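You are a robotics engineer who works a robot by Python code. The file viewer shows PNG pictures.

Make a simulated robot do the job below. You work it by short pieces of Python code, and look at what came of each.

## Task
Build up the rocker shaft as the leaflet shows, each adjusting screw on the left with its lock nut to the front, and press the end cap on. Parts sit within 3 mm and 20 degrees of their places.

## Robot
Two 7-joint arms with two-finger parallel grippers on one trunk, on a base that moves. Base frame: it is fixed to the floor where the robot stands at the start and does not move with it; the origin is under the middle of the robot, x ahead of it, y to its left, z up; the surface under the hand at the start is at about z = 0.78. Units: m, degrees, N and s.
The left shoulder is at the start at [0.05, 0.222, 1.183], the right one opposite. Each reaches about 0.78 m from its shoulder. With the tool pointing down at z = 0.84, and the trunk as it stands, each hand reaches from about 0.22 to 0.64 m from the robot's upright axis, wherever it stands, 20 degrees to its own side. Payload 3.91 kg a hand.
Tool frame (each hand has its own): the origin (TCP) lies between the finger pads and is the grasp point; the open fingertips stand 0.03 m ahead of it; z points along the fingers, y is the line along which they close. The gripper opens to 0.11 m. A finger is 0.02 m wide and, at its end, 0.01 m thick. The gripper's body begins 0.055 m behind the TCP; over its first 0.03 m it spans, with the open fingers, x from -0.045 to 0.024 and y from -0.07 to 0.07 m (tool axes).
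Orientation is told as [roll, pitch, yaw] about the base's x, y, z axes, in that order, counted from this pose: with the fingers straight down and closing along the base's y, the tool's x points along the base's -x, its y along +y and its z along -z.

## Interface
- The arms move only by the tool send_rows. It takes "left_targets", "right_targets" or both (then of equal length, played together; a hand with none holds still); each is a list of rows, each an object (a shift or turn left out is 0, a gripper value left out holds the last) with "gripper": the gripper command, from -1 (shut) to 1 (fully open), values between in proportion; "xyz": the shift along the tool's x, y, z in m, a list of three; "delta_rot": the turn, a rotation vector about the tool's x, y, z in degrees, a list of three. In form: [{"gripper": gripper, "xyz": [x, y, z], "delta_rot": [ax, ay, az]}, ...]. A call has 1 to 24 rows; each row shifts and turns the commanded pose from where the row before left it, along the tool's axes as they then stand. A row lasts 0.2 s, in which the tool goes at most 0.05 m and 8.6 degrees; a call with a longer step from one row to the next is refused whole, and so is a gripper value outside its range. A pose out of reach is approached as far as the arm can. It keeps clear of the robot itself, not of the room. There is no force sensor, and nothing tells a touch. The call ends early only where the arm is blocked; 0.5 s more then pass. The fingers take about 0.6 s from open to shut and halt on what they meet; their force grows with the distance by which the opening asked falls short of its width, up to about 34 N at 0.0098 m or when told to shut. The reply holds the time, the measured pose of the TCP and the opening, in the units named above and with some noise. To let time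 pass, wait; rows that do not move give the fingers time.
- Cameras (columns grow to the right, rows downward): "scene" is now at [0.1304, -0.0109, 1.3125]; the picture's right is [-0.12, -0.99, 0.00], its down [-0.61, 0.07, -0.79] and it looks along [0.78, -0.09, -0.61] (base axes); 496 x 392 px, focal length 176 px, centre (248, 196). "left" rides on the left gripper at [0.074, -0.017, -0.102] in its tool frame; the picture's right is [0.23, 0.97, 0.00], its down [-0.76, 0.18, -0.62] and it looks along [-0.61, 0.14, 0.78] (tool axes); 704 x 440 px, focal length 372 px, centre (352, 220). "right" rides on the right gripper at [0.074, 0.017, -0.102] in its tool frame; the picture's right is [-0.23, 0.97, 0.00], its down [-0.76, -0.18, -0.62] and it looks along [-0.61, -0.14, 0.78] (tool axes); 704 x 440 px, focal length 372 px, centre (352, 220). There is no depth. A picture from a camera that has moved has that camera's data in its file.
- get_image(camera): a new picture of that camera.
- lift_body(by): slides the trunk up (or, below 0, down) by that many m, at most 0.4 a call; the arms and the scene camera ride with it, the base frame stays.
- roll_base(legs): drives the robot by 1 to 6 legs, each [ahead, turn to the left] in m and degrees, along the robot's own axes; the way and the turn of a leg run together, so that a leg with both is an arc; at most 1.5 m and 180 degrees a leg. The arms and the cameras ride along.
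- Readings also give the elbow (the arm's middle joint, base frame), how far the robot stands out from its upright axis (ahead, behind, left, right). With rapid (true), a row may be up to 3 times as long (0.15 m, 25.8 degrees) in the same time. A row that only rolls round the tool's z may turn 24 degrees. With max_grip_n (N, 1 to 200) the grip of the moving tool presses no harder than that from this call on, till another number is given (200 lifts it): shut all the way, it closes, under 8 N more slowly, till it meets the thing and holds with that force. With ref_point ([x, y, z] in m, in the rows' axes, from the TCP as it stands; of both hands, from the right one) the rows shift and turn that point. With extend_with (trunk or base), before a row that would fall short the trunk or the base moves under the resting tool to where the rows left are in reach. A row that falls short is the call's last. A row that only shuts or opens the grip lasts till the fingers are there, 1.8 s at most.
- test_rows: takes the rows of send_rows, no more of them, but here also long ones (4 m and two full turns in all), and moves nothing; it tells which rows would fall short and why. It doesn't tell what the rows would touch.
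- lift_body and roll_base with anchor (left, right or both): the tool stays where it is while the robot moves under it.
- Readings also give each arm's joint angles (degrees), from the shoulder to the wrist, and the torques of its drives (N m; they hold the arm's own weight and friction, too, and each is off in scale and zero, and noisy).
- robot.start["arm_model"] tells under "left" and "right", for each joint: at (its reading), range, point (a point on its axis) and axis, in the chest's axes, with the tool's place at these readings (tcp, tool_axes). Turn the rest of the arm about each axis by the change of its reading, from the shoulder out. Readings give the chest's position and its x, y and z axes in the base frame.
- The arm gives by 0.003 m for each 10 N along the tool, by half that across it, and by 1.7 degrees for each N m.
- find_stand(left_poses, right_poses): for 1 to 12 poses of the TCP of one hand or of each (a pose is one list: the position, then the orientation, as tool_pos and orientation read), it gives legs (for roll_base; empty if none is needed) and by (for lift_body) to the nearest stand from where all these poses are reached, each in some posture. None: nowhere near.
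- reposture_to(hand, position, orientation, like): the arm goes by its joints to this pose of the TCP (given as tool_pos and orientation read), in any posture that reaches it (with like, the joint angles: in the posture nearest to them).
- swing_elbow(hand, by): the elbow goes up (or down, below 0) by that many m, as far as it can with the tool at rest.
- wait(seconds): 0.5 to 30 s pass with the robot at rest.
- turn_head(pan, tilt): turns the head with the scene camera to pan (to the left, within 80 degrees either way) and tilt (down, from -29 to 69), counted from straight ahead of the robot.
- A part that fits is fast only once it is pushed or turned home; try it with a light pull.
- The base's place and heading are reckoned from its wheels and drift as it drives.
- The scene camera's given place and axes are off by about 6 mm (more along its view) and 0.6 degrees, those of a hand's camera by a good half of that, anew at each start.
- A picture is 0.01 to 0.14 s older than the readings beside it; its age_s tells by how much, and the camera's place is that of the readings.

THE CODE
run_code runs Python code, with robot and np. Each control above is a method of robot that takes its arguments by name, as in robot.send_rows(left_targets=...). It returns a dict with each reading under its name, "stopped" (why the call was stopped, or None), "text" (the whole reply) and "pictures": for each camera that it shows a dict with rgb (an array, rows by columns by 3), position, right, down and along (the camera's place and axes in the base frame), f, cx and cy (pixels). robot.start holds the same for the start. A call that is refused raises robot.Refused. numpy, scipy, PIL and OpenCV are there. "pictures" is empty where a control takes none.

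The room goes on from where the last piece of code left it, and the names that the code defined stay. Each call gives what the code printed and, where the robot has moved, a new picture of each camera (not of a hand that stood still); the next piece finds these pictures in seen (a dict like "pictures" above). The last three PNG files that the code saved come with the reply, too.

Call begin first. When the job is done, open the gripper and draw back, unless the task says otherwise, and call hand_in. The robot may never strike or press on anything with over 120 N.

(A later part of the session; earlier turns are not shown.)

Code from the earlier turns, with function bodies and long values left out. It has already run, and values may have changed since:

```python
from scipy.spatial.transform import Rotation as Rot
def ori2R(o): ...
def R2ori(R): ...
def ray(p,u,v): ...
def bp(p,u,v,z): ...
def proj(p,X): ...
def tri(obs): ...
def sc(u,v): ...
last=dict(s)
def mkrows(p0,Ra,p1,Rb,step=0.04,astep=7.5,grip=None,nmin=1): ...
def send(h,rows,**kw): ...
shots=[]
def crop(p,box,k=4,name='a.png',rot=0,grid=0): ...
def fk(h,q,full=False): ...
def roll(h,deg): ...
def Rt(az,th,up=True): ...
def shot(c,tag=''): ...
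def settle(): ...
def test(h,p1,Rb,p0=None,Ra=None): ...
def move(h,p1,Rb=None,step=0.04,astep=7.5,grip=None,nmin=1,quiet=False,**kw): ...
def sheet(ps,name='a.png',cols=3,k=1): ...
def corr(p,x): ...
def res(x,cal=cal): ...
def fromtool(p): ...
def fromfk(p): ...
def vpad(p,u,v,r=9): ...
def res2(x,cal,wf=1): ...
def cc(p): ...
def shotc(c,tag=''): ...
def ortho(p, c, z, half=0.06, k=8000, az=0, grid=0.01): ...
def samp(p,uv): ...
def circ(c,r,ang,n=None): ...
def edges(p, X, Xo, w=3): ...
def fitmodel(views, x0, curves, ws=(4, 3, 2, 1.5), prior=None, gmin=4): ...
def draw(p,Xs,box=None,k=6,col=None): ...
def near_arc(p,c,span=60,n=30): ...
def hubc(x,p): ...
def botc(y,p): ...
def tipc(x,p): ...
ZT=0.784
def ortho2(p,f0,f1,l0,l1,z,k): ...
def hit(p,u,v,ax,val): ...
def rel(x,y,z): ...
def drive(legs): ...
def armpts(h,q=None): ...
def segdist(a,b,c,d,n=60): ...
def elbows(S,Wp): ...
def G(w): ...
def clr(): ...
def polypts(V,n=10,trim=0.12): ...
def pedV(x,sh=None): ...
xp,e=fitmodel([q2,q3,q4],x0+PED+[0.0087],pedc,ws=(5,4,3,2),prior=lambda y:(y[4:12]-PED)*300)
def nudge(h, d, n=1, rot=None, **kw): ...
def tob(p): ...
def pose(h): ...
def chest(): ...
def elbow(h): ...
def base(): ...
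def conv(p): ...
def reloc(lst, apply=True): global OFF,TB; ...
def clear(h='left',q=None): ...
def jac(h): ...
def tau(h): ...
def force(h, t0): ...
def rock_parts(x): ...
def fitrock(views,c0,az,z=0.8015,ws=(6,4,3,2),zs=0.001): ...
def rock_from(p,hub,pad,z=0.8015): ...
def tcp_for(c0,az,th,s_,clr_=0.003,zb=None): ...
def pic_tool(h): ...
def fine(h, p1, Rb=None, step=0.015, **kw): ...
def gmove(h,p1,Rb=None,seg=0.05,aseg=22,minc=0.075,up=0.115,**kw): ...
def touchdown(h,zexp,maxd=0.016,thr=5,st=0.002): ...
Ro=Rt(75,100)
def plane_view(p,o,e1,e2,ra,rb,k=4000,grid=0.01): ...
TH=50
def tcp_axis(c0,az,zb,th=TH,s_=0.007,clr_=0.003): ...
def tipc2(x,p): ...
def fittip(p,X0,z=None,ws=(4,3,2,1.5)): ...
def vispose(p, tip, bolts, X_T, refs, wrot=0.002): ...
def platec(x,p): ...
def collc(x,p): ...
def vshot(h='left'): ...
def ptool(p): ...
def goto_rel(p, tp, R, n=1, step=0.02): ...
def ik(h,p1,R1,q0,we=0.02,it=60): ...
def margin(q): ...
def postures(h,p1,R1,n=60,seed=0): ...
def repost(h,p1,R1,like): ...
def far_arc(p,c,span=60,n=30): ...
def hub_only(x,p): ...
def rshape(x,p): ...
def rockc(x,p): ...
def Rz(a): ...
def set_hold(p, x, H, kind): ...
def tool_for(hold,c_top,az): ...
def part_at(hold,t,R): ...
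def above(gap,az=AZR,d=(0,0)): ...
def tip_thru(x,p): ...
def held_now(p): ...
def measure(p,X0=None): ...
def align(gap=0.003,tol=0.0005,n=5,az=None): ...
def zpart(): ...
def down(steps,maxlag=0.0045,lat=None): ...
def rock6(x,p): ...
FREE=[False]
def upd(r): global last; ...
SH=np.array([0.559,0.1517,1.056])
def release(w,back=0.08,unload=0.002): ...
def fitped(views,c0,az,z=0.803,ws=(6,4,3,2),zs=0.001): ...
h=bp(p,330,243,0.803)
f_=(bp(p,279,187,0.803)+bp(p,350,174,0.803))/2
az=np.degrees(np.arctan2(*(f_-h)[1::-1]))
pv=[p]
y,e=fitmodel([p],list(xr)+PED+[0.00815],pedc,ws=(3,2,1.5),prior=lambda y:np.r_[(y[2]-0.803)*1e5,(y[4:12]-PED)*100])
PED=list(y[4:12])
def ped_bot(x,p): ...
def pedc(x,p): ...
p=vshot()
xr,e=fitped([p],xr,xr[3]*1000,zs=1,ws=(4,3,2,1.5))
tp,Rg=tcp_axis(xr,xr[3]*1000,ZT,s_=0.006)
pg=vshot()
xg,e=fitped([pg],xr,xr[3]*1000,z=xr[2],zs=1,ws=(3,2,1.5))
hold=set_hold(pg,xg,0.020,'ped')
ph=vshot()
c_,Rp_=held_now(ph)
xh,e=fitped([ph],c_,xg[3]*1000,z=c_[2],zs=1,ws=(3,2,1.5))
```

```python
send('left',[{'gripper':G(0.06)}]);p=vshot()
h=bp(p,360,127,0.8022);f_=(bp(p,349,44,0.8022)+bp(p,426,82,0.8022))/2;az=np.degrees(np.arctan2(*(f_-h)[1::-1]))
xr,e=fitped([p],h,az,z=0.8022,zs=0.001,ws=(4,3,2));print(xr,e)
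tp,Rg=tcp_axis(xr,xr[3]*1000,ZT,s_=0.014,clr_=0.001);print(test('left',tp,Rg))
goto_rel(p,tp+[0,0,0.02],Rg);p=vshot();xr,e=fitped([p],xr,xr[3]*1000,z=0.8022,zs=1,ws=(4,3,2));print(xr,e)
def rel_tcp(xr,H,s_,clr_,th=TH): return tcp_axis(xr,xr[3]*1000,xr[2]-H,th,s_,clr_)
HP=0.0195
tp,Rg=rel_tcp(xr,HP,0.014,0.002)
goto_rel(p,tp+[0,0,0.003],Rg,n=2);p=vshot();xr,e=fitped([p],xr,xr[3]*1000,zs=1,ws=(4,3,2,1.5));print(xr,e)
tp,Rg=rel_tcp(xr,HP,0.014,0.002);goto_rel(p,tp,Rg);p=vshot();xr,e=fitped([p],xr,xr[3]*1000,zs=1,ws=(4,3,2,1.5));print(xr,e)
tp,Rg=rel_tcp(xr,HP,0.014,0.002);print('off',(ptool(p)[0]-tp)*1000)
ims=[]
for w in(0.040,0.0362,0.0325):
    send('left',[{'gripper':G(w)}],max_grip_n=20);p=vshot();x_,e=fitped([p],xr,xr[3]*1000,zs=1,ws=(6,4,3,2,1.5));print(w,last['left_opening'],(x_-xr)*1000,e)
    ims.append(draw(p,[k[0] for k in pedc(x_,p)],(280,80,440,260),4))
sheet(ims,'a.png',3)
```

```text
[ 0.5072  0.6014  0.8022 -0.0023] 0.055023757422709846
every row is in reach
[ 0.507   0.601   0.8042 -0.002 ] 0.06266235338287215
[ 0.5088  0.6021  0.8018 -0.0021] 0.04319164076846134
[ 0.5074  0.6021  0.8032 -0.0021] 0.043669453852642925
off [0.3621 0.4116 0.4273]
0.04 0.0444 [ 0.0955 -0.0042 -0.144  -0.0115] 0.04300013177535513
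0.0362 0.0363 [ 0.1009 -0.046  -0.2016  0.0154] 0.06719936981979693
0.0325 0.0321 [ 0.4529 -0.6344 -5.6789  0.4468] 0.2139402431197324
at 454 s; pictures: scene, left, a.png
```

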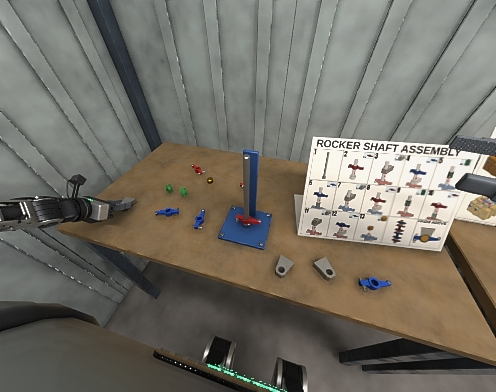

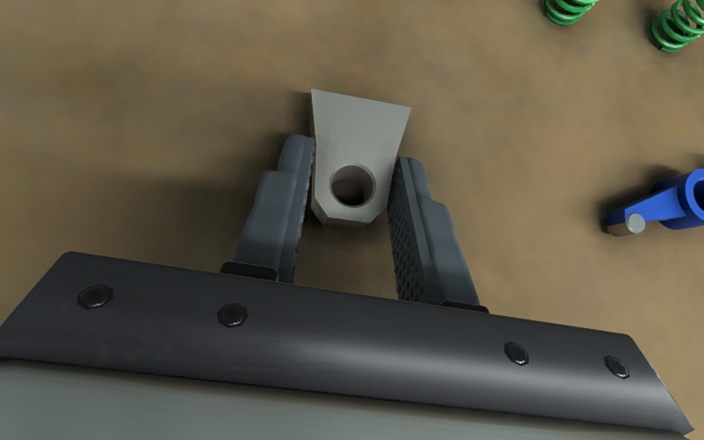

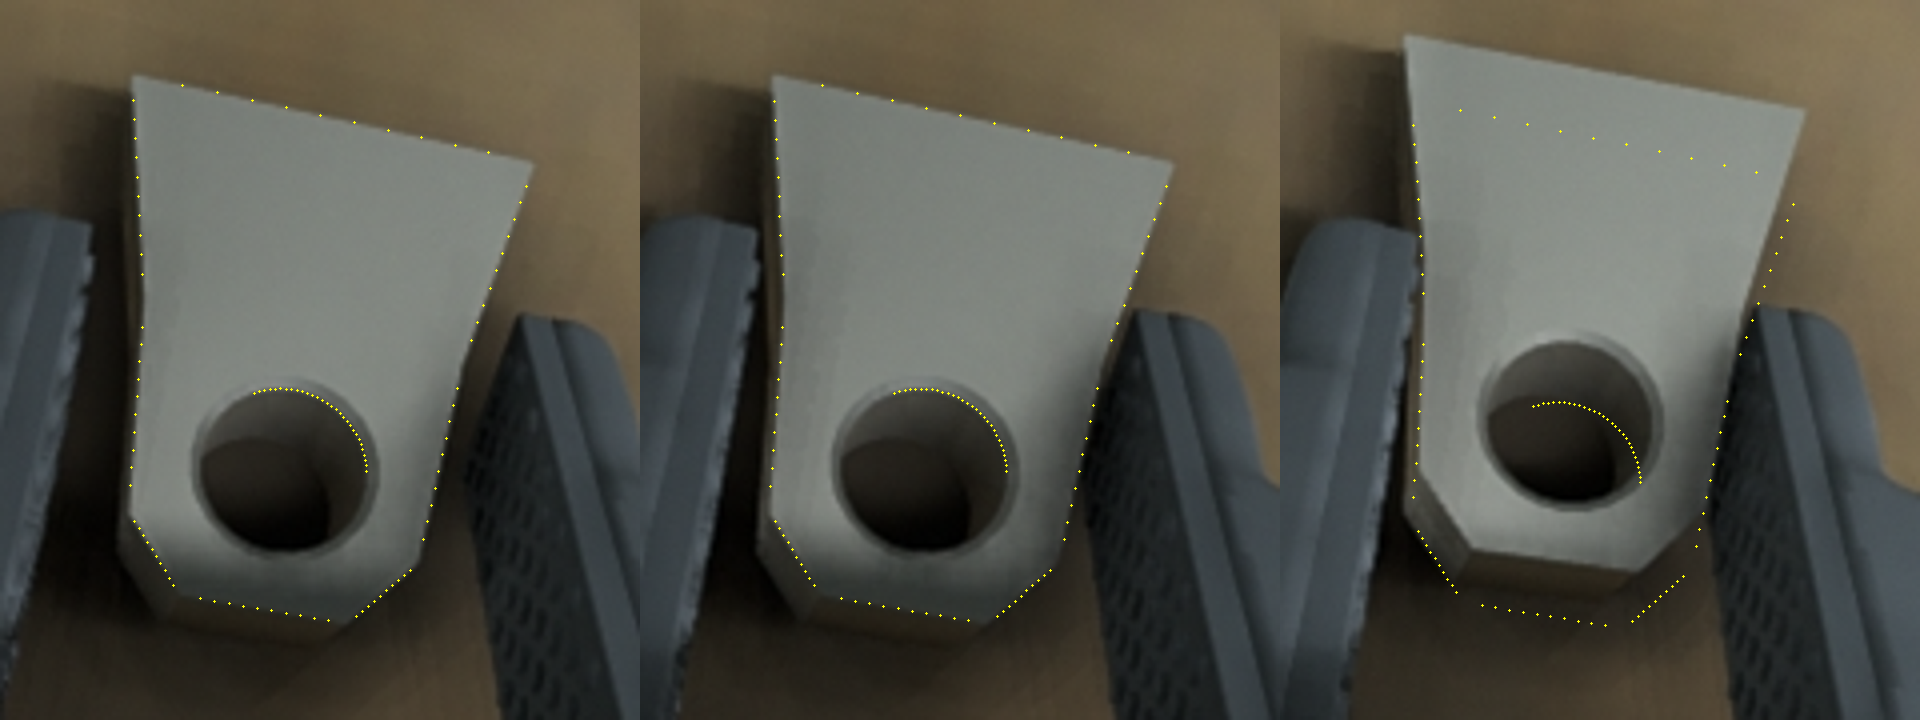

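```python
send('left',[{'gripper':G(0.062)}]);p=vshot()
a=np.radians(xr[3]*1000);xr[:2]+=0.0047*np.array([np.cos(a),np.sin(a)])
xr,e=fitped([p],xr,xr[3]*1000,z=0.8025,zs=0.001,ws=(5,4,3,2));print(xr,e)
THP=62;SP=0.041
tp,Rg=rel_tcp(xr,HP,SP,0.002,THP);print(test('left',tp+[0,0,0.02],Rg))
nudge('left',[0,0,0.02],2);p=vshot()
goto_rel(p,tp+[0,0,0.02],Rg);p=vshot();xr,e=fitped([p],xr,xr[3]*1000,z=0.8025,zs=0.002,ws=(5,4,3,2));print(xr,e,last['left_joint angles'],elbow('left'))
draw(p,[k[0] for k in pedc(xr,p)]).save('a.png')
```

```text
[0.5123 0.6021 0.8031 0.0001] 0.04111534261995217
every row is in reach
[0.5136 0.601  0.8037 0.    ] 0.0470500557003684 [96.8, 86.8, -147.8, 83.9, 80.4, 23.0, -167.2] [0.179  0.5576 1.1411]
at 458 s; pictures: scene, left, a.png
```

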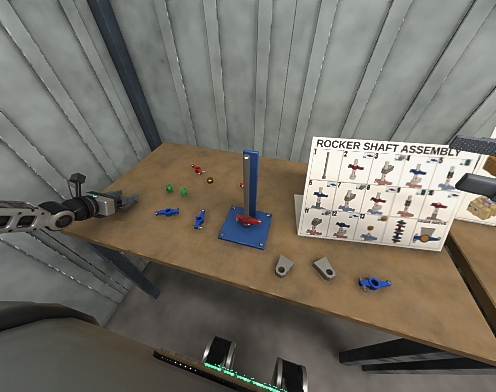

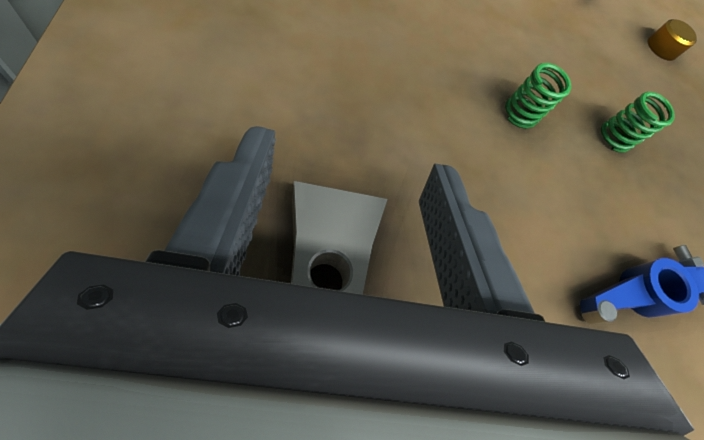

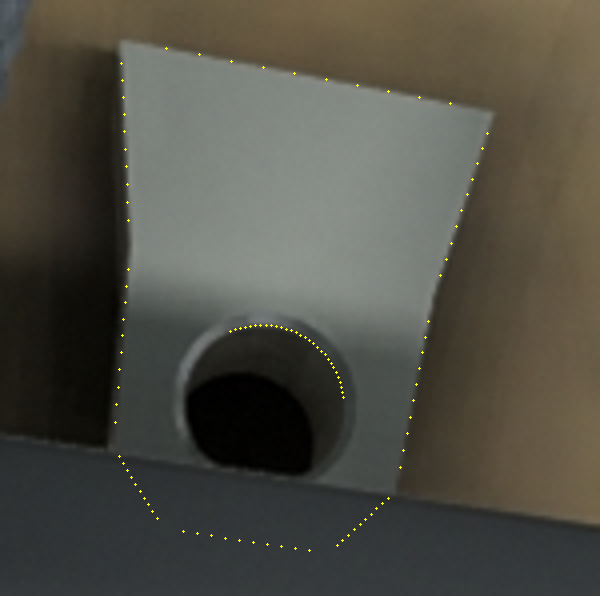

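```python
tp,Rg=rel_tcp(xr,HP,SP,0.002,THP);t=test('left',tp,Rg);print(t)
if 'every' in t:
    goto_rel(p,tp+[0,0,0.004],Rg,2);p=vshot();xr,e=fitped([p],xr,xr[3]*1000,zs=1,ws=(4,3,2,1.5));print(xr,e)
    tp,Rg=rel_tcp(xr,HP,SP,0.002,THP);goto_rel(p,tp,Rg);p=vshot();xr,e=fitped([p],xr,xr[3]*1000,zs=1,ws=(4,3,2,1.5));print(xr,e)
    tp,Rg=rel_tcp(xr,HP,SP,0.002,THP);print('off',(ptool(p)[0]-tp)*1000,last['left_joint angles'])
    ims=[]
    for w in(0.046,0.040,0.036):
        send('left',[{'gripper':G(w)}],max_grip_n=20);p=vshot();x_,e=fitped([p],xr,xr[3]*1000,zs=1,ws=(6,4,3,2,1.5));print(w,last['left_opening'],(x_-xr)*1000,e)
        ims.append(draw(p,[k[0] for k in pedc(x_,p)],(270,120,430,300),4))
    sheet(ims,'a.png',3)
```

```text
every row is in reach
[0.5128 0.6005 0.8025 0.0001] 0.06291268941342171
[0.5138 0.6005 0.8029 0.0002] 0.0893071633056527
off [-0.3724  1.3027  0.3678] [90.3, 82.4, -147.6, 80.3, 84.9, 29.2, -167.7]
0.046 0.0458 [-0.0484 -0.0184  0.0168  0.0298] 0.07213650342770796
0.04 0.0417 [-0.5927  0.3342 -0.0999  2.114 ] 0.07496916802217882
0.036 0.041 [-0.5892  0.3006 -0.0642  2.0798] 0.09027801891500278
at 464 s; pictures: scene, left, a.png
```

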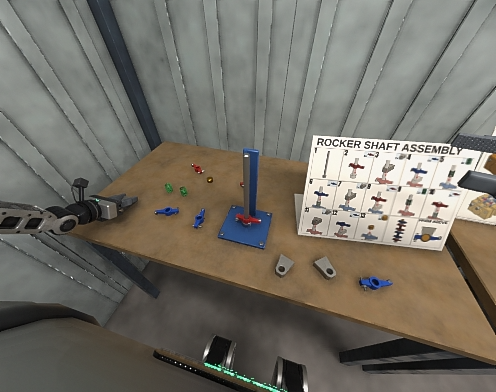

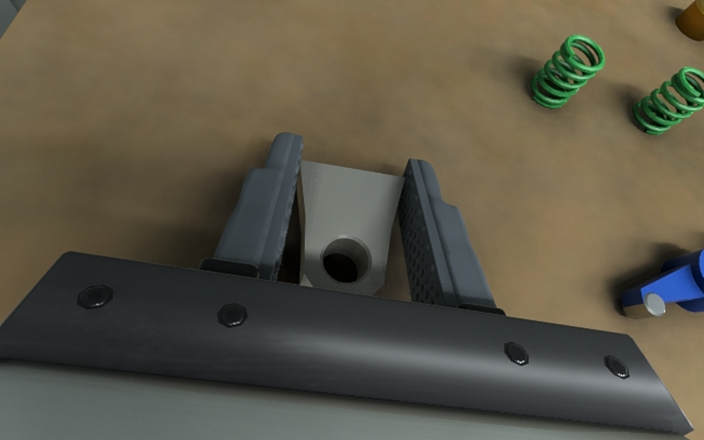

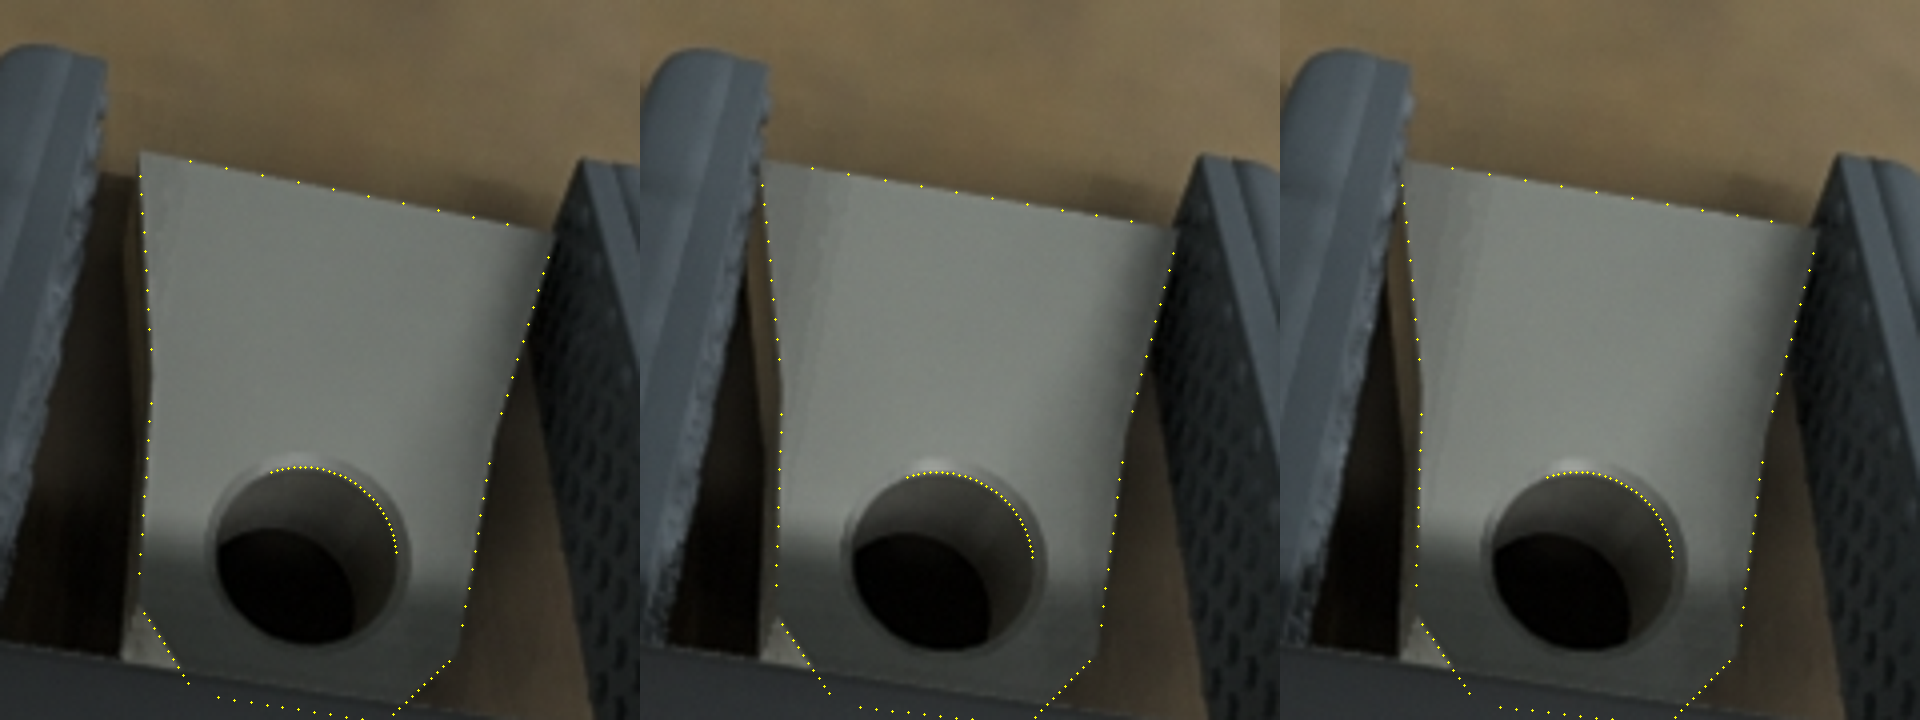

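```python
PED=[v*1.014 for v in PED];HP=0.0198
def pedc(x,p):
    c0=np.array(x[:3]);fa=far_arc(p,c0,55);pp=polypts(pedV(x,PED))
    return [pp[i] for i in(0,1,5,6,7)]+[(circ(c0-[0,0,0.0008],0.0081,fa),circ(c0,0.02,fa))]
def ped_center(xr,n=4,tol=0.0003):
    for i in range(n):
        p=vshot();xr,e=fitped([p],xr,xr[3]*1000,z=xr[2],zs=1,ws=(4,3,2,1.5));tp,Rg=rel_tcp(xr,HP,SP,0.002,THP);t,R=ptool(p)
        d=Rz(-xr[3]*1000)@((t+0.025*R[:,2])-(tp+0.025*Rg[:,2]));rv=np.degrees(Rot.from_matrix(R@Rg.T).as_rotvec());print('off',np.round(d*1000,2),'rot',np.round(rv,2),'e %.2f'%e)
        if abs(d[1])<tol and abs(d[0])<0.0008 and abs(d[2])<0.001 and np.abs(rv).max()<0.5: break
        if np.abs(rv).max()<0.4: nudge('left',(tp+0.025*Rg[:,2])-(t+0.025*R[:,2]))
        else: goto_rel(p,tp,Rg)
    return p,xr
send('left',[{'gripper':G(0.048)}])
p,xr=ped_center(x_,5)
send('left',[{'gripper':G(0.0435)}])
send('left',[{'gripper':-1}],max_grip_n=14);pg=vshot();print(last['left_opening'])
xg,e=fitped([pg],xr,xr[3]*1000,z=xr[2],zs=1,ws=(3,2,1.5));print(xg,e)
hold=set_hold(pg,xg,HP,'ped');print(hold)
nudge('left',[0,0,0.02],4);ph=vshot();print(last['left_opening'])
c_,Rp_=held_now(ph);xh,e=fitped([ph],c_,xg[3]*1000,z=c_[2],zs=1,ws=(3,2,1.5));print((xh[:3]-c_)*1000,xh[3],e)
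sheet([draw(pg,[k[0] for k in pedc(xg,pg)],(270,120,430,300),5),draw(ph,[k[0] for k in pedc(xh,ph)],(270,120,430,300),5)],'a.png',2)
```

```text
off [-0.07 -0.24  2.27] rot [-0.09 -0.17 -1.99] e 0.05
off [-0.5   0.32 -0.5 ] rot [ 0.28  0.5  -0.33] e 0.06
off [-0.59  0.3   0.42] rot [-0.04 -0.09  0.2 ] e 0.06
0.0411
[0.5109 0.6021 0.8051 0.0041] 0.12064190763592941
{'t': array([-0.0089, -0.0012, -0.0132]), 'R': array([[ 0.4669, -0.0127,  0.8842],
       [-0.0277, -0.9996,  0.0002],
       [ 0.8838, -0.0245, -0.4672]]), 'H': 0.0198, 'kind': 'ped'}
0.0411
[-0.2087  0.087   0.5416] 0.0040430916760970485 0.08828497670872013
at 471 s; pictures: scene, left, a.png
```

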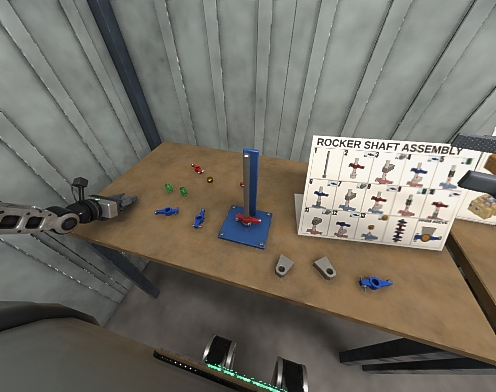

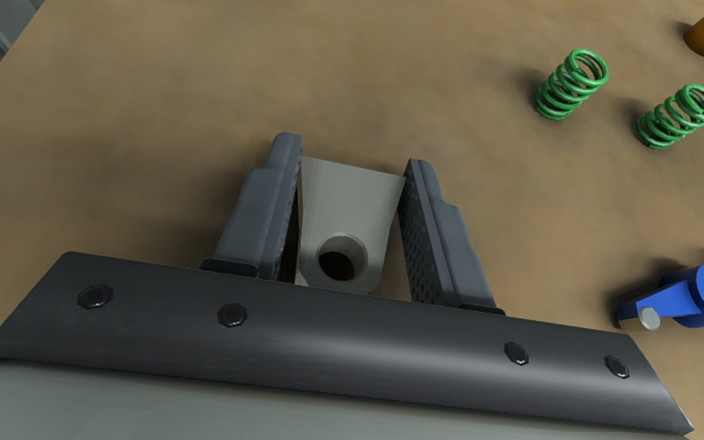

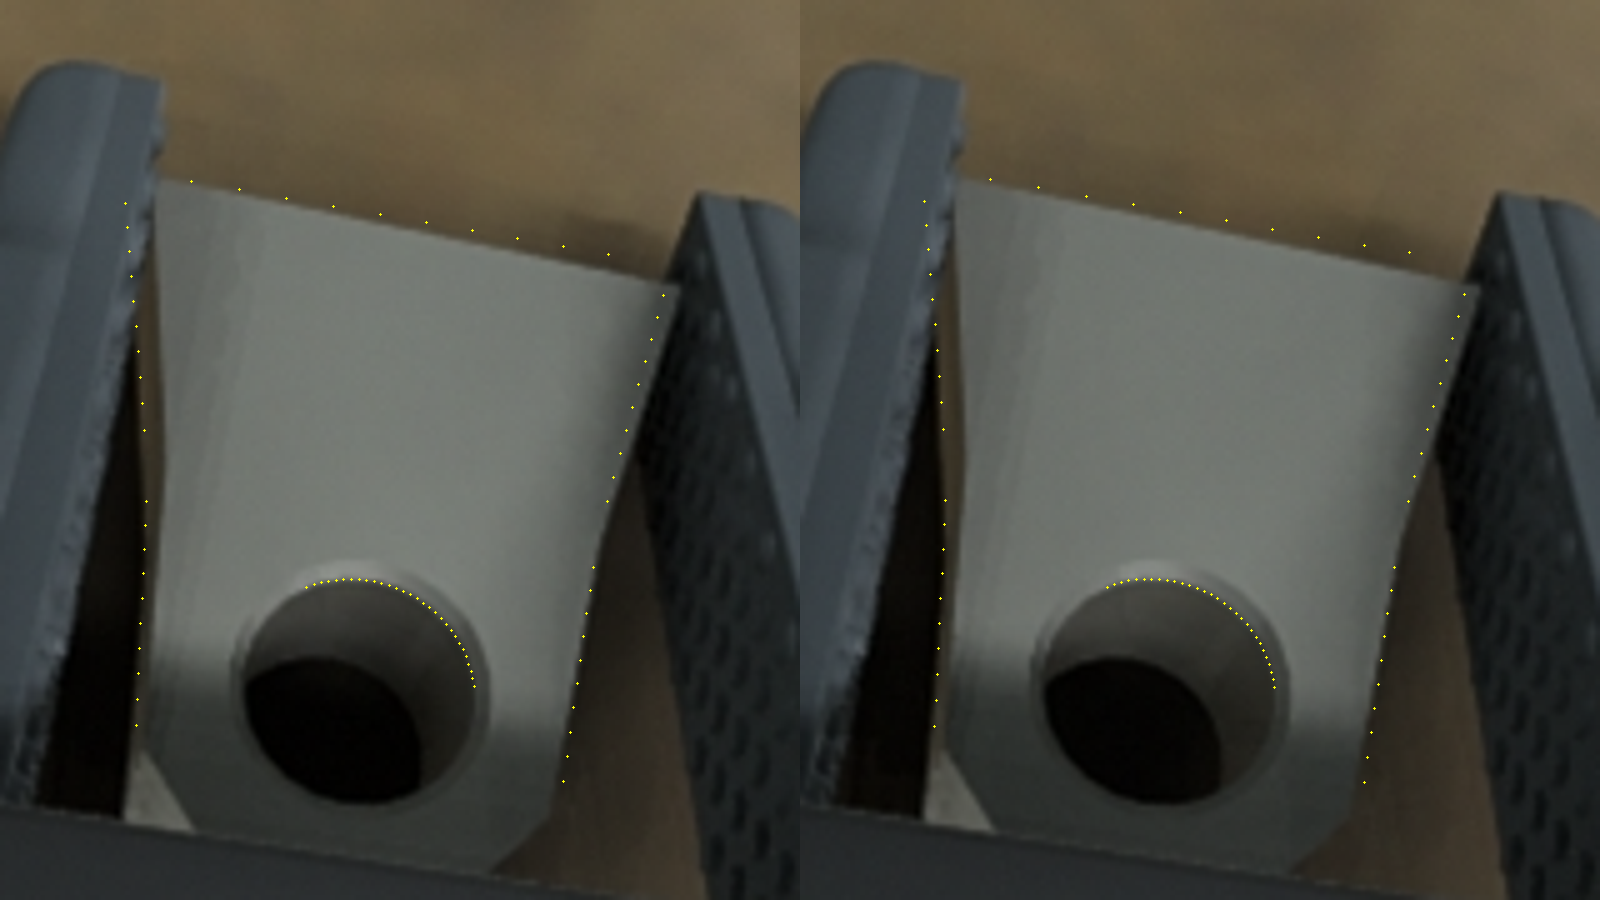

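```python
def ped_from(p,cl,cr,z):
    a,b=bp(p,*cl,z),bp(p,*cr,z);m=(a+b)/2;e2=(a-b)/np.linalg.norm(a-b);e1=np.array([e2[1],-e2[0],0])
    return m-PED[0]*e1,np.degrees(np.arctan2(e1[1],e1[0])),np.linalg.norm(a-b)
def pedc(x,p):
    c0=np.array(x[:3]);fa=far_arc(p,c0,55);na=near_arc(p,c0,60);pp=polypts(pedV(x,PED),14)
    return [pp[i] for i in(0,1,5,6,7)]+[(circ(c0-[0,0,0.0008],0.0081,fa),circ(c0,0.02,fa))]
c0,az,w=ped_from(pg,(301,156),(406,177.5),0.8025);print(c0,az,w)
xg,e=fitped([pg],c0,az,z=0.8025,zs=1,ws=(2,1.5,1.2));print(xg,e)
hold=set_hold(pg,xg,HP,'ped');print(hold,'yaw in hand',np.degrees(np.arcsin(hold['R'][1,0])),'foot centre in tool',(hold['t']+hold['R'][:,0]*PED[0])*1000)
c_,Rp_=held_now(ph);xh,e=fitped([ph],c_,xg[3]*1000,z=c_[2],zs=1,ws=(2,1.5));print((xh[:3]-c_)*1000,xh[3],e)
sheet([draw(pg,[k[0] for k in pedc(xg,pg)],(270,120,430,300),5),draw(ph,[k[0] for k in pedc(xh,ph)],(270,120,430,300),5)],'a.png',2)
```

```text
[0.5115 0.6015 0.8025] 2.0718429456928313 0.04121248144550686
[0.5125 0.6015 0.8013 0.0017] 0.06831164553441958
{'t': array([-0.0116, -0.0006, -0.0101]), 'R': array([[ 0.4671,  0.0063,  0.8842],
       [ 0.0129, -0.9999,  0.0002],
       [ 0.8841,  0.0114, -0.4672]]), 'H': 0.0198, 'kind': 'ped'} yaw in hand 0.7415115925401173 foot centre in tool [ 5.644  -0.0942 22.6125]
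[ 0.0345  0.0113 -0.0752] 0.0017302844106027262 0.07644329451387781
at 471 s; pictures: a.png
```

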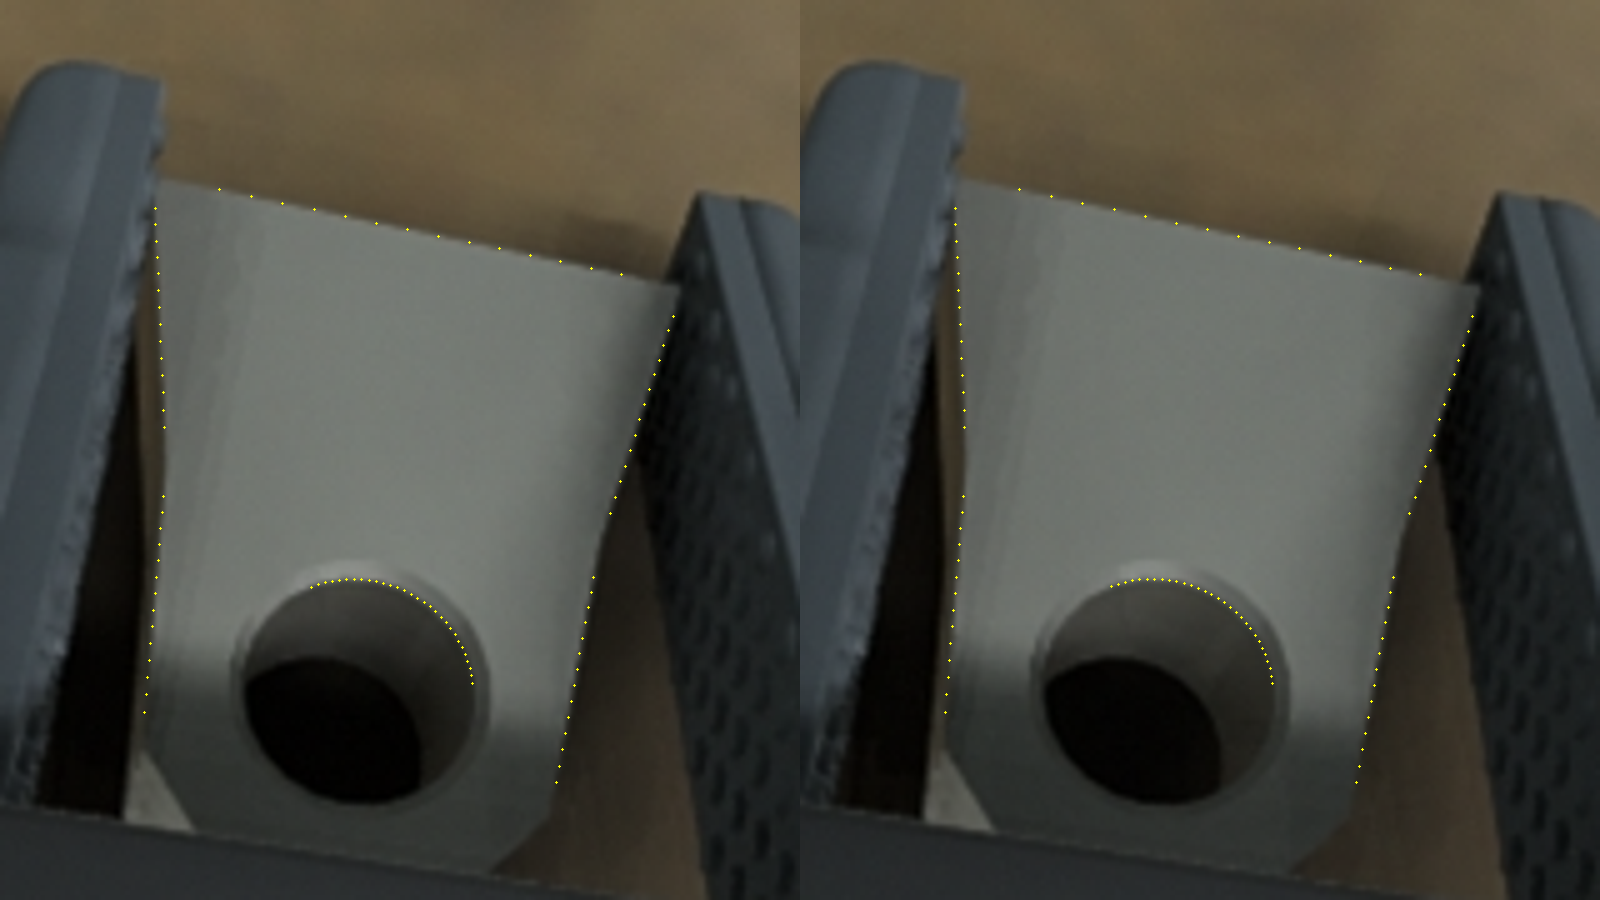

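```python
AZP=0.2;FREE[0]=True
ok=gmove('left',[0.55,0.56,0.92],Rt(-5,THP),seg=0.1)
ok=ok and gmove('left',[0.56,0.40,1.02],Rt(-10,THP),seg=0.08)
tp,R=above(0.035,AZP)
ok=ok and gmove('left',tp+[0,0.10,0],R,seg=0.08)
print(test('left',tp,R))
ok=ok and gmove('left',tp,R,seg=0.05)
print(test('left',*above(0.828-SH[2],AZP)))
move('right',[0.50,-0.06,1.09],Ro)
p=vshot();pr=shotc('right')
c_,Rp_=held_now(p);xh,e=fitped([p],c_,AZP,z=c_[2],zs=1,ws=(2,1.5));print((xh[:3]-c_)*1000,xh[3],e)
```

```text
left at [0.5498 0.5605 0.918 ] err mm [-0.2  0.5 -2. ] deg [ 0.13 -0.11  0.01] open 0.0411 q [69.7, 96.6, -100.5, 97.4, 28.8, 5.2, -123.1]
   min clearance (0.427, 'upper', 'shaft') elbow [0.133  0.5556 1.1547]
left at [0.5613 0.3984 1.0209] err mm [ 1.3 -1.6  0.9] deg [ 0.09 -0.02  0.12] open 0.0411 q [54.3, 95.9, -65.7, 127.0, 39.3, -26.2, -126.2]
   min clearance (0.322, 'fore', 'shaft') elbow [0.1445 0.5547 1.1668]
left at [0.5742 0.2486 1.1158] err mm [ 0.9 -2.8 -0.6] deg [ 0.15 -0.25 -0.24] open 0.0411 q [71.6, 58.3, -56.9, 136.6, 36.5, -86.8, -113.2]
   min clearance (0.231, 'fore', 'shaft') elbow [0.3187 0.5033 1.1101]
every row is in reach
left at [0.5729 0.1514 1.1155] err mm [-0.4  0.  -0.9] deg [ 0.06 -0.25 -0.32] open 0.0411 q [75.5, 35.2, -63.7, 131.9, 27.8, -102.9, -107.3]
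   min clearance (0.204, 'fore', 'shaft') elbow [0.401  0.4187 1.0978]
every row is in reach
right at [ 0.4995 -0.0591  1.0908] err mm [-0.5  0.9  0.8] deg [ 0.38 -0.14  0.04] open 0.1101 q [64.1, 71.6, -82.2, 124.9, 27.8, 27.7, -134.0]
[ 0.1502  0.0407 -0.1249] -0.0002761042461604404 0.13256267285699885
at 481 s; pictures: scene, right, left
```

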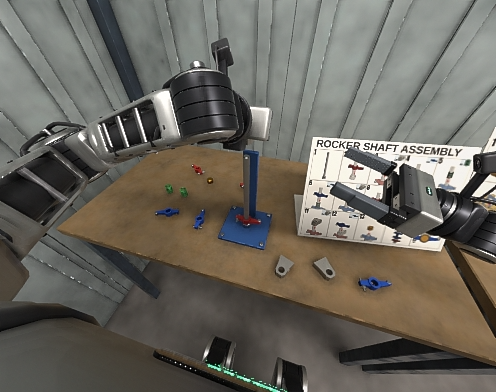

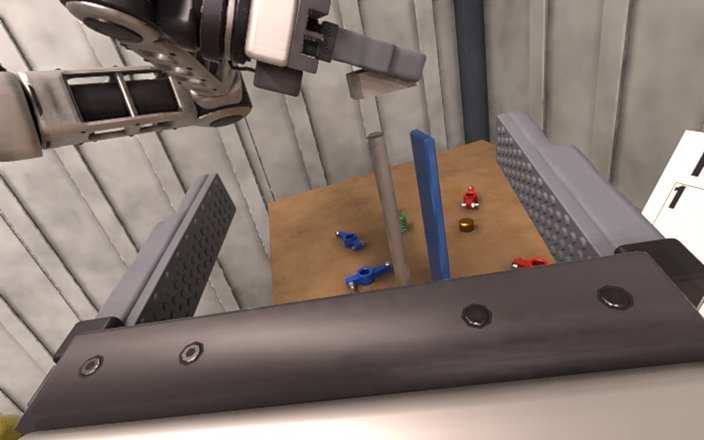

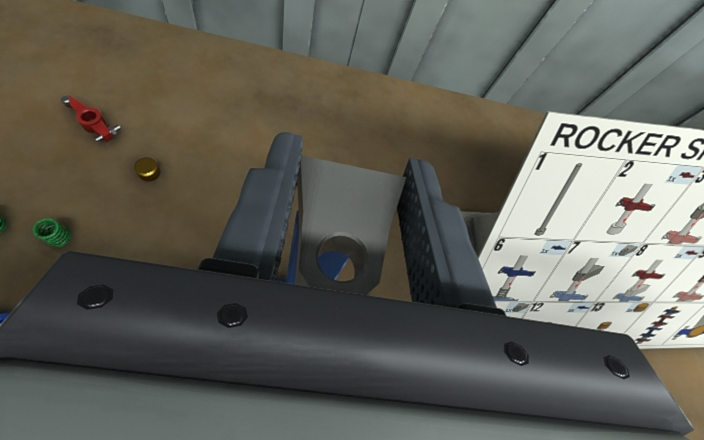

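```python
AZP=0.3;RS=0.00775
def tip_thru(x,p):
    a=far_arc(p,x,60,40);c2=[x[0],x[1],x[2]-0.0018]
    return [(circ(c2,RS,a),circ(c2,0.02,a))]
def refit_hold(p,az):
    c_,Rp_=held_now(p);xh,e=fitped([p],c_,az,z=c_[2],zs=1,ws=(2,1.5));return (xh[:3]-c_)*1000,xh[3]*1000-np.degrees(np.arctan2(Rp_[1,0],Rp_[0,0])),e
tp,R=above(0.007,AZP);goto_rel(p,tp,R,2);p=vshot()
c_,Rp_,xt,e=measure(p,SH);print(xt,e,(c_-xt)*1000,refit_hold(p,AZP))
pr=shotc('right')
sheet([draw(p,[tip_thru(xt,p)[0][0]],(295,205,395,305),7),crop(pr,(340,80,440,180),7,None)],'a.png',2)
```

```text
[0.5574 0.151  1.056 ] 0.0608948387169996 [ 1.2104  0.4067 26.0305] (array([ 0.132 ,  0.0394, -0.0863]), np.float64(-0.05559546217713743), 0.13412849458516912)
at 483 s; pictures: scene, left, a.png
```

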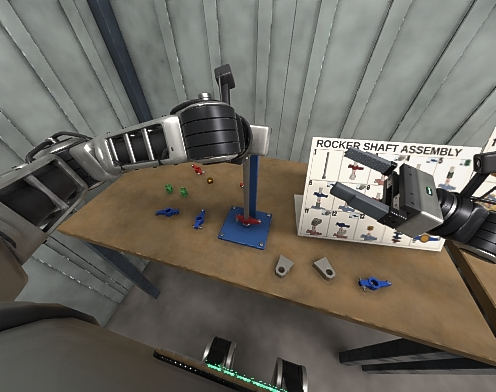

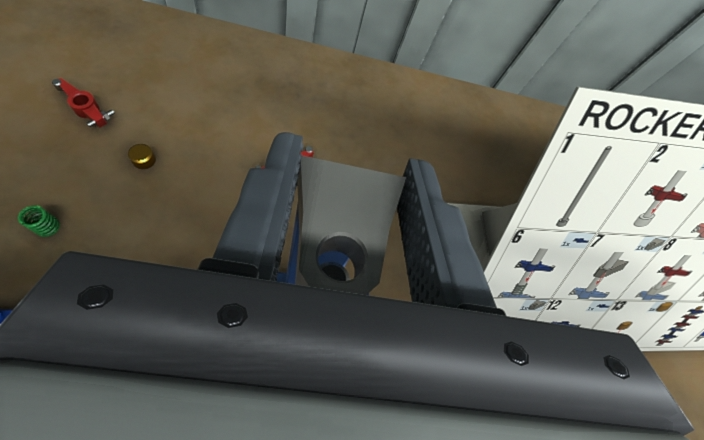

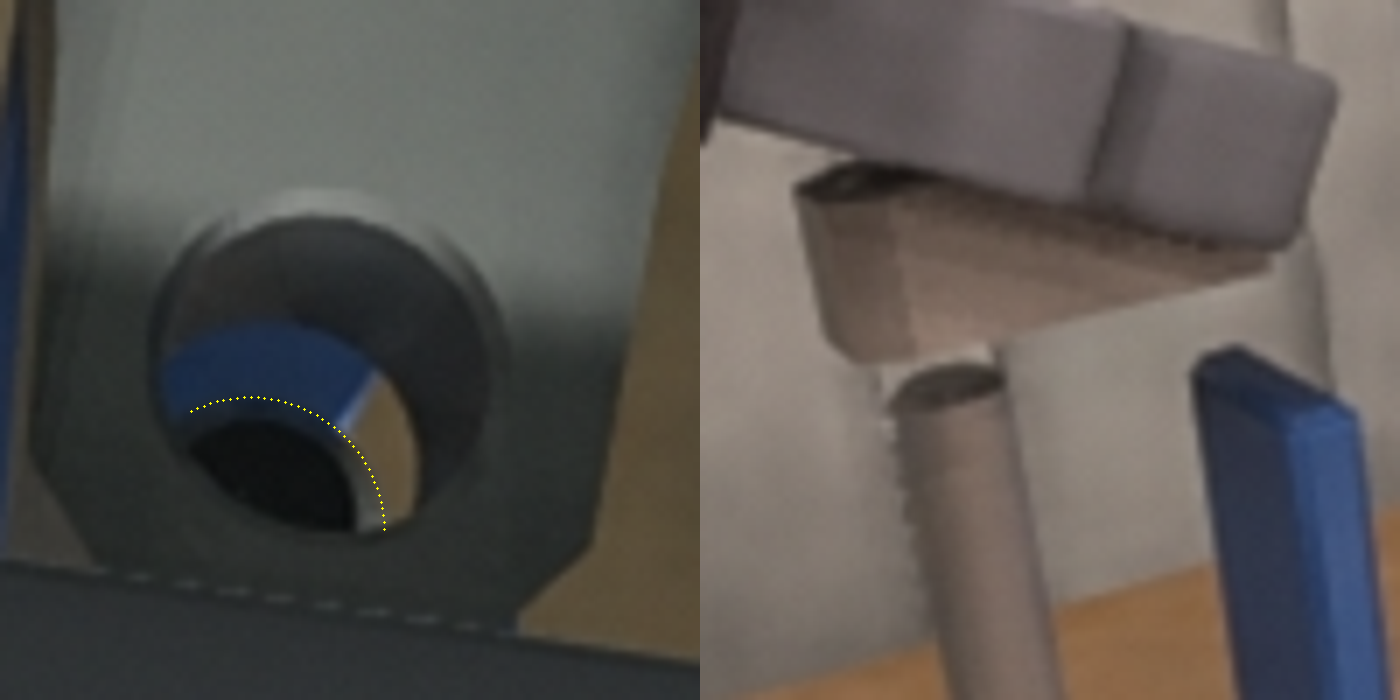

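```python
FREE[0]=False
p,xt=align(gap=0.002,tol=0.0004,n=6,az=AZP);print(xt)
if xt is not None:
    ok=down([0.002]*12,maxlag=0.0035);print(ok)
p=vshot();pr=shotc('right');print(refit_hold(p,AZP))
sheet([crop(p,(270,120,430,300),4,None),crop(pr,(340,90,460,210),6,None)],'a.png',2)
```

```text
align d mm [-1.23 -0.35 -4.23] rot [-0.04  0.22  0.02] e 0.05
align d mm [-0.96 -0.94 -1.69] rot [ 0.03  0.28 -0.04] e 0.11
align d mm [ 0.08  0.3  -0.7 ] rot [ 0.05  0.27 -0.04] e 0.08
[0.5577 0.1502 1.056 ]
  bottom 1.0565 lag -0.3 xy [-1.1 -1.2] tilt [-0.3 -0. ] F [ 1.3 -0.8  0.2] 0.0411
  bottom 1.0550 lag 0.2 xy [-2.2 -1.3] tilt [-0.2  0. ] F [-1.   1.5  0.7] 0.0411
  bottom 1.0542 lag 1.4 xy [-2.2 -0.2] tilt [-0.3 -0.1] F [ 1.4 -0.2  2.3] 0.0411
  bottom 1.0535 lag 2.6 xy [-1.9 -0.3] tilt [-0.5  0. ] F [ 5.  -0.5  4.6] 0.0411
  bottom 1.0501 lag 1.3 xy [-1.3 -0.4] tilt [-0.4  0.1] F [ 4.2 -0.3  3.8] 0.0412
  bottom 1.0482 lag 1.3 xy [-0.9 -0.8] tilt [-0.6  0.1] F [ 3.8 -0.2  3.5] 0.0411
  bottom 1.0451 lag 0.3 xy [-1.6 -1.2] tilt [-0.5  0.1] F [ 6.4 -1.3  3. ] 0.0412
  bottom 1.0424 lag -0.4 xy [-2.3 -1.7] tilt [-0.3  0.1] F [ 3.7 -0.8  2. ] 0.0406
  bottom 1.0414 lag 0.6 xy [-3.3 -0.9] tilt [-0.2 -0.2] F [ 2.6 -1.9  2.9] 0.0407
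  bottom 1.0387 lag -0.2 xy [-2.9 -1.2] tilt [-0.2 -0.3] F [ 4.1 -2.7  3.5] 0.0407
  bottom 1.0379 lag 1.0 xy [-2.8 -0.8] tilt [-0.  -0.1] F [ 1.7 -1.8  4.5] 0.0404
  bottom 1.0377 lag 2.9 xy [-3.4 -0.9] tilt [-0.4 -0.2] F [ 3.6 -1.4  5.7] 0.0407
True
(array([-0.1497, -0.5328, -9.4059]), np.float64(-1.6798784577828094), 0.016399822461479356)
at 492 s; pictures: scene, left, a.png
```

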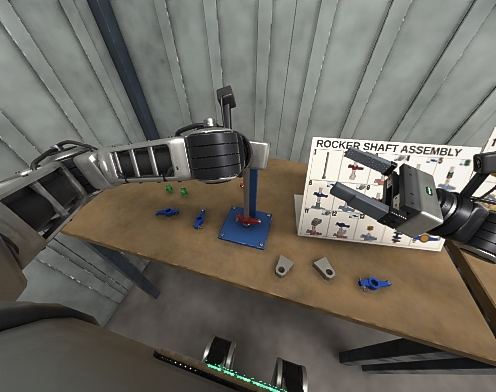

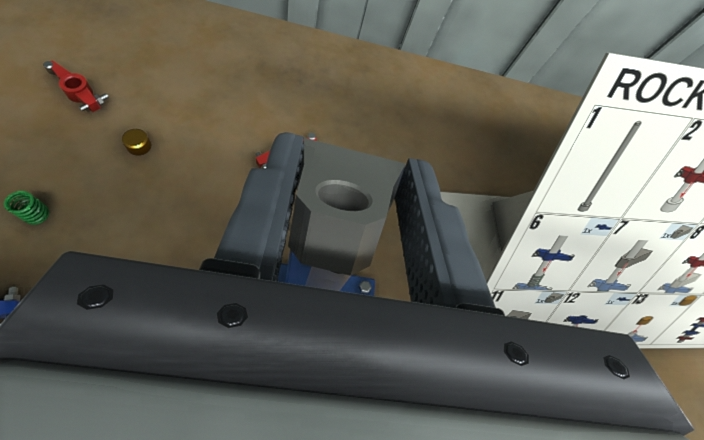

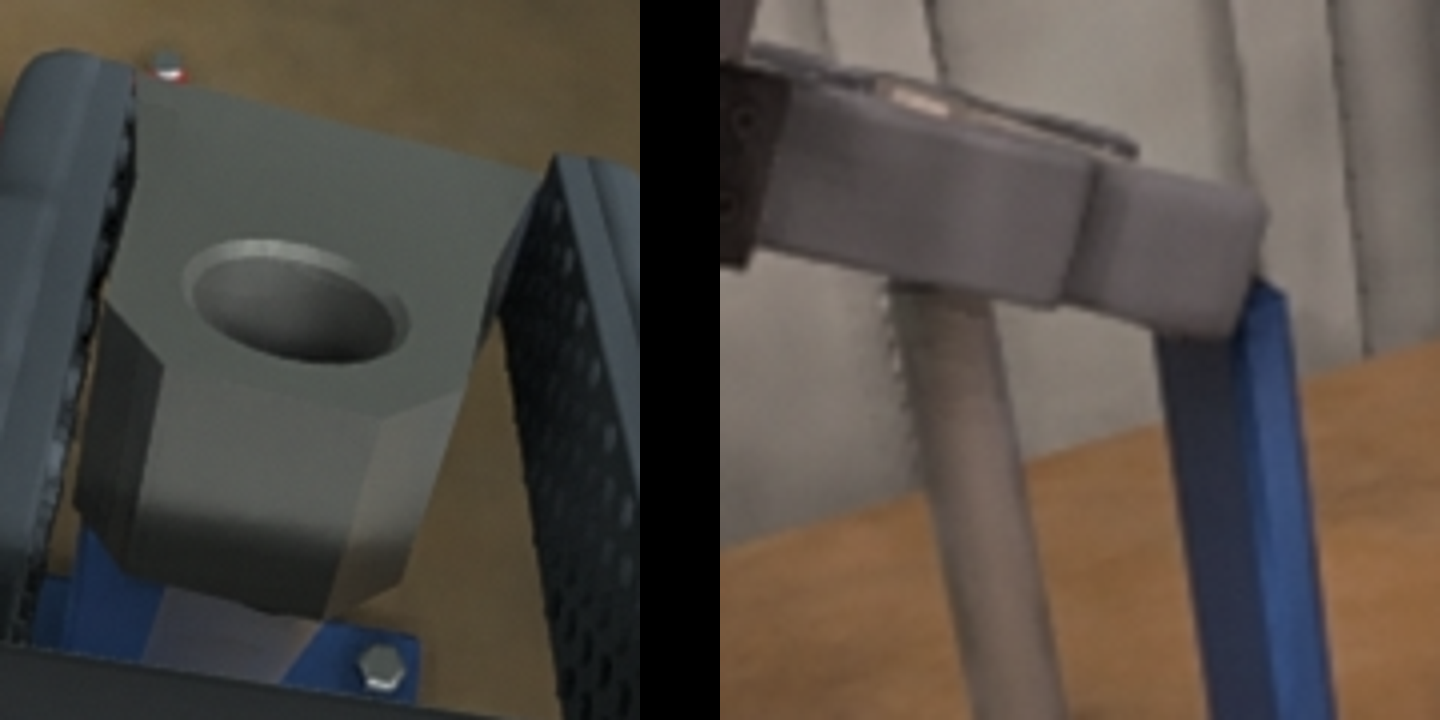

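```python
nudge('left',[0,0,0.035],7);pt_=vshot();print(last['left_opening'])
al=[cc(q) for q in shots if q['cam']=='left'][-6:-2]
ims=[]
def tip_thru2(x,p):
    a=far_arc(p,x,55,40);c2=[x[0],x[1],x[2]-0.0018];b=far_arc(p,x,65,40)
    return [(circ(c2,RS,a),circ(c2,0.02,a)),(circ(x[:3],0.0059,b),circ(x[:3],0.02,b))]
for q in al:
    c_,Rp_=held_now(q);x1,e1=fitmodel([q],[c_[0],c_[1],SH[2]],tip_thru,ws=(3,2,1.5),prior=lambda y:np.array([(y[2]-SH[2])*1e5]),gmin=2)
    x2,e2=fitmodel([q],x1,tip_thru2,ws=(2,1.5,1.5),prior=lambda y:np.array([(y[2]-SH[2])*1e5]),gmin=2)
    print(c_,x1,x2,e1,e2)
    fa=far_arc(q,c_,60)
    ims.append(draw(q,[k[0] for k in tip_thru2(x1,q)]+[circ(c_-[0,0,0.019],0.0081,fa)],(310,230,370,290),8,['yellow','yellow','red']))
sheet(ims,'a.png',4)
```

```text
0.0407
[0.5587 0.1514 1.082 ] [0.5574 0.151  1.056 ] [0.5574 0.151  1.056 ] 0.06178906111423162 0.06746206424141349
[0.5587 0.1514 1.082 ] [0.5574 0.1511 1.056 ] [0.5574 0.1511 1.056 ] 0.04531497081506136 0.06069139415330449
[0.5586 0.151  1.0795] [0.5576 0.1501 1.056 ] [0.5576 0.1501 1.056 ] 0.11392965169388365 0.14653901640842845
[0.5576 0.1499 1.0785] [0.5577 0.1502 1.056 ] [0.5576 0.1503 1.056 ] 0.0802822755483398 0.16893383155244635
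at 494 s; pictures: scene, left, a.png
```

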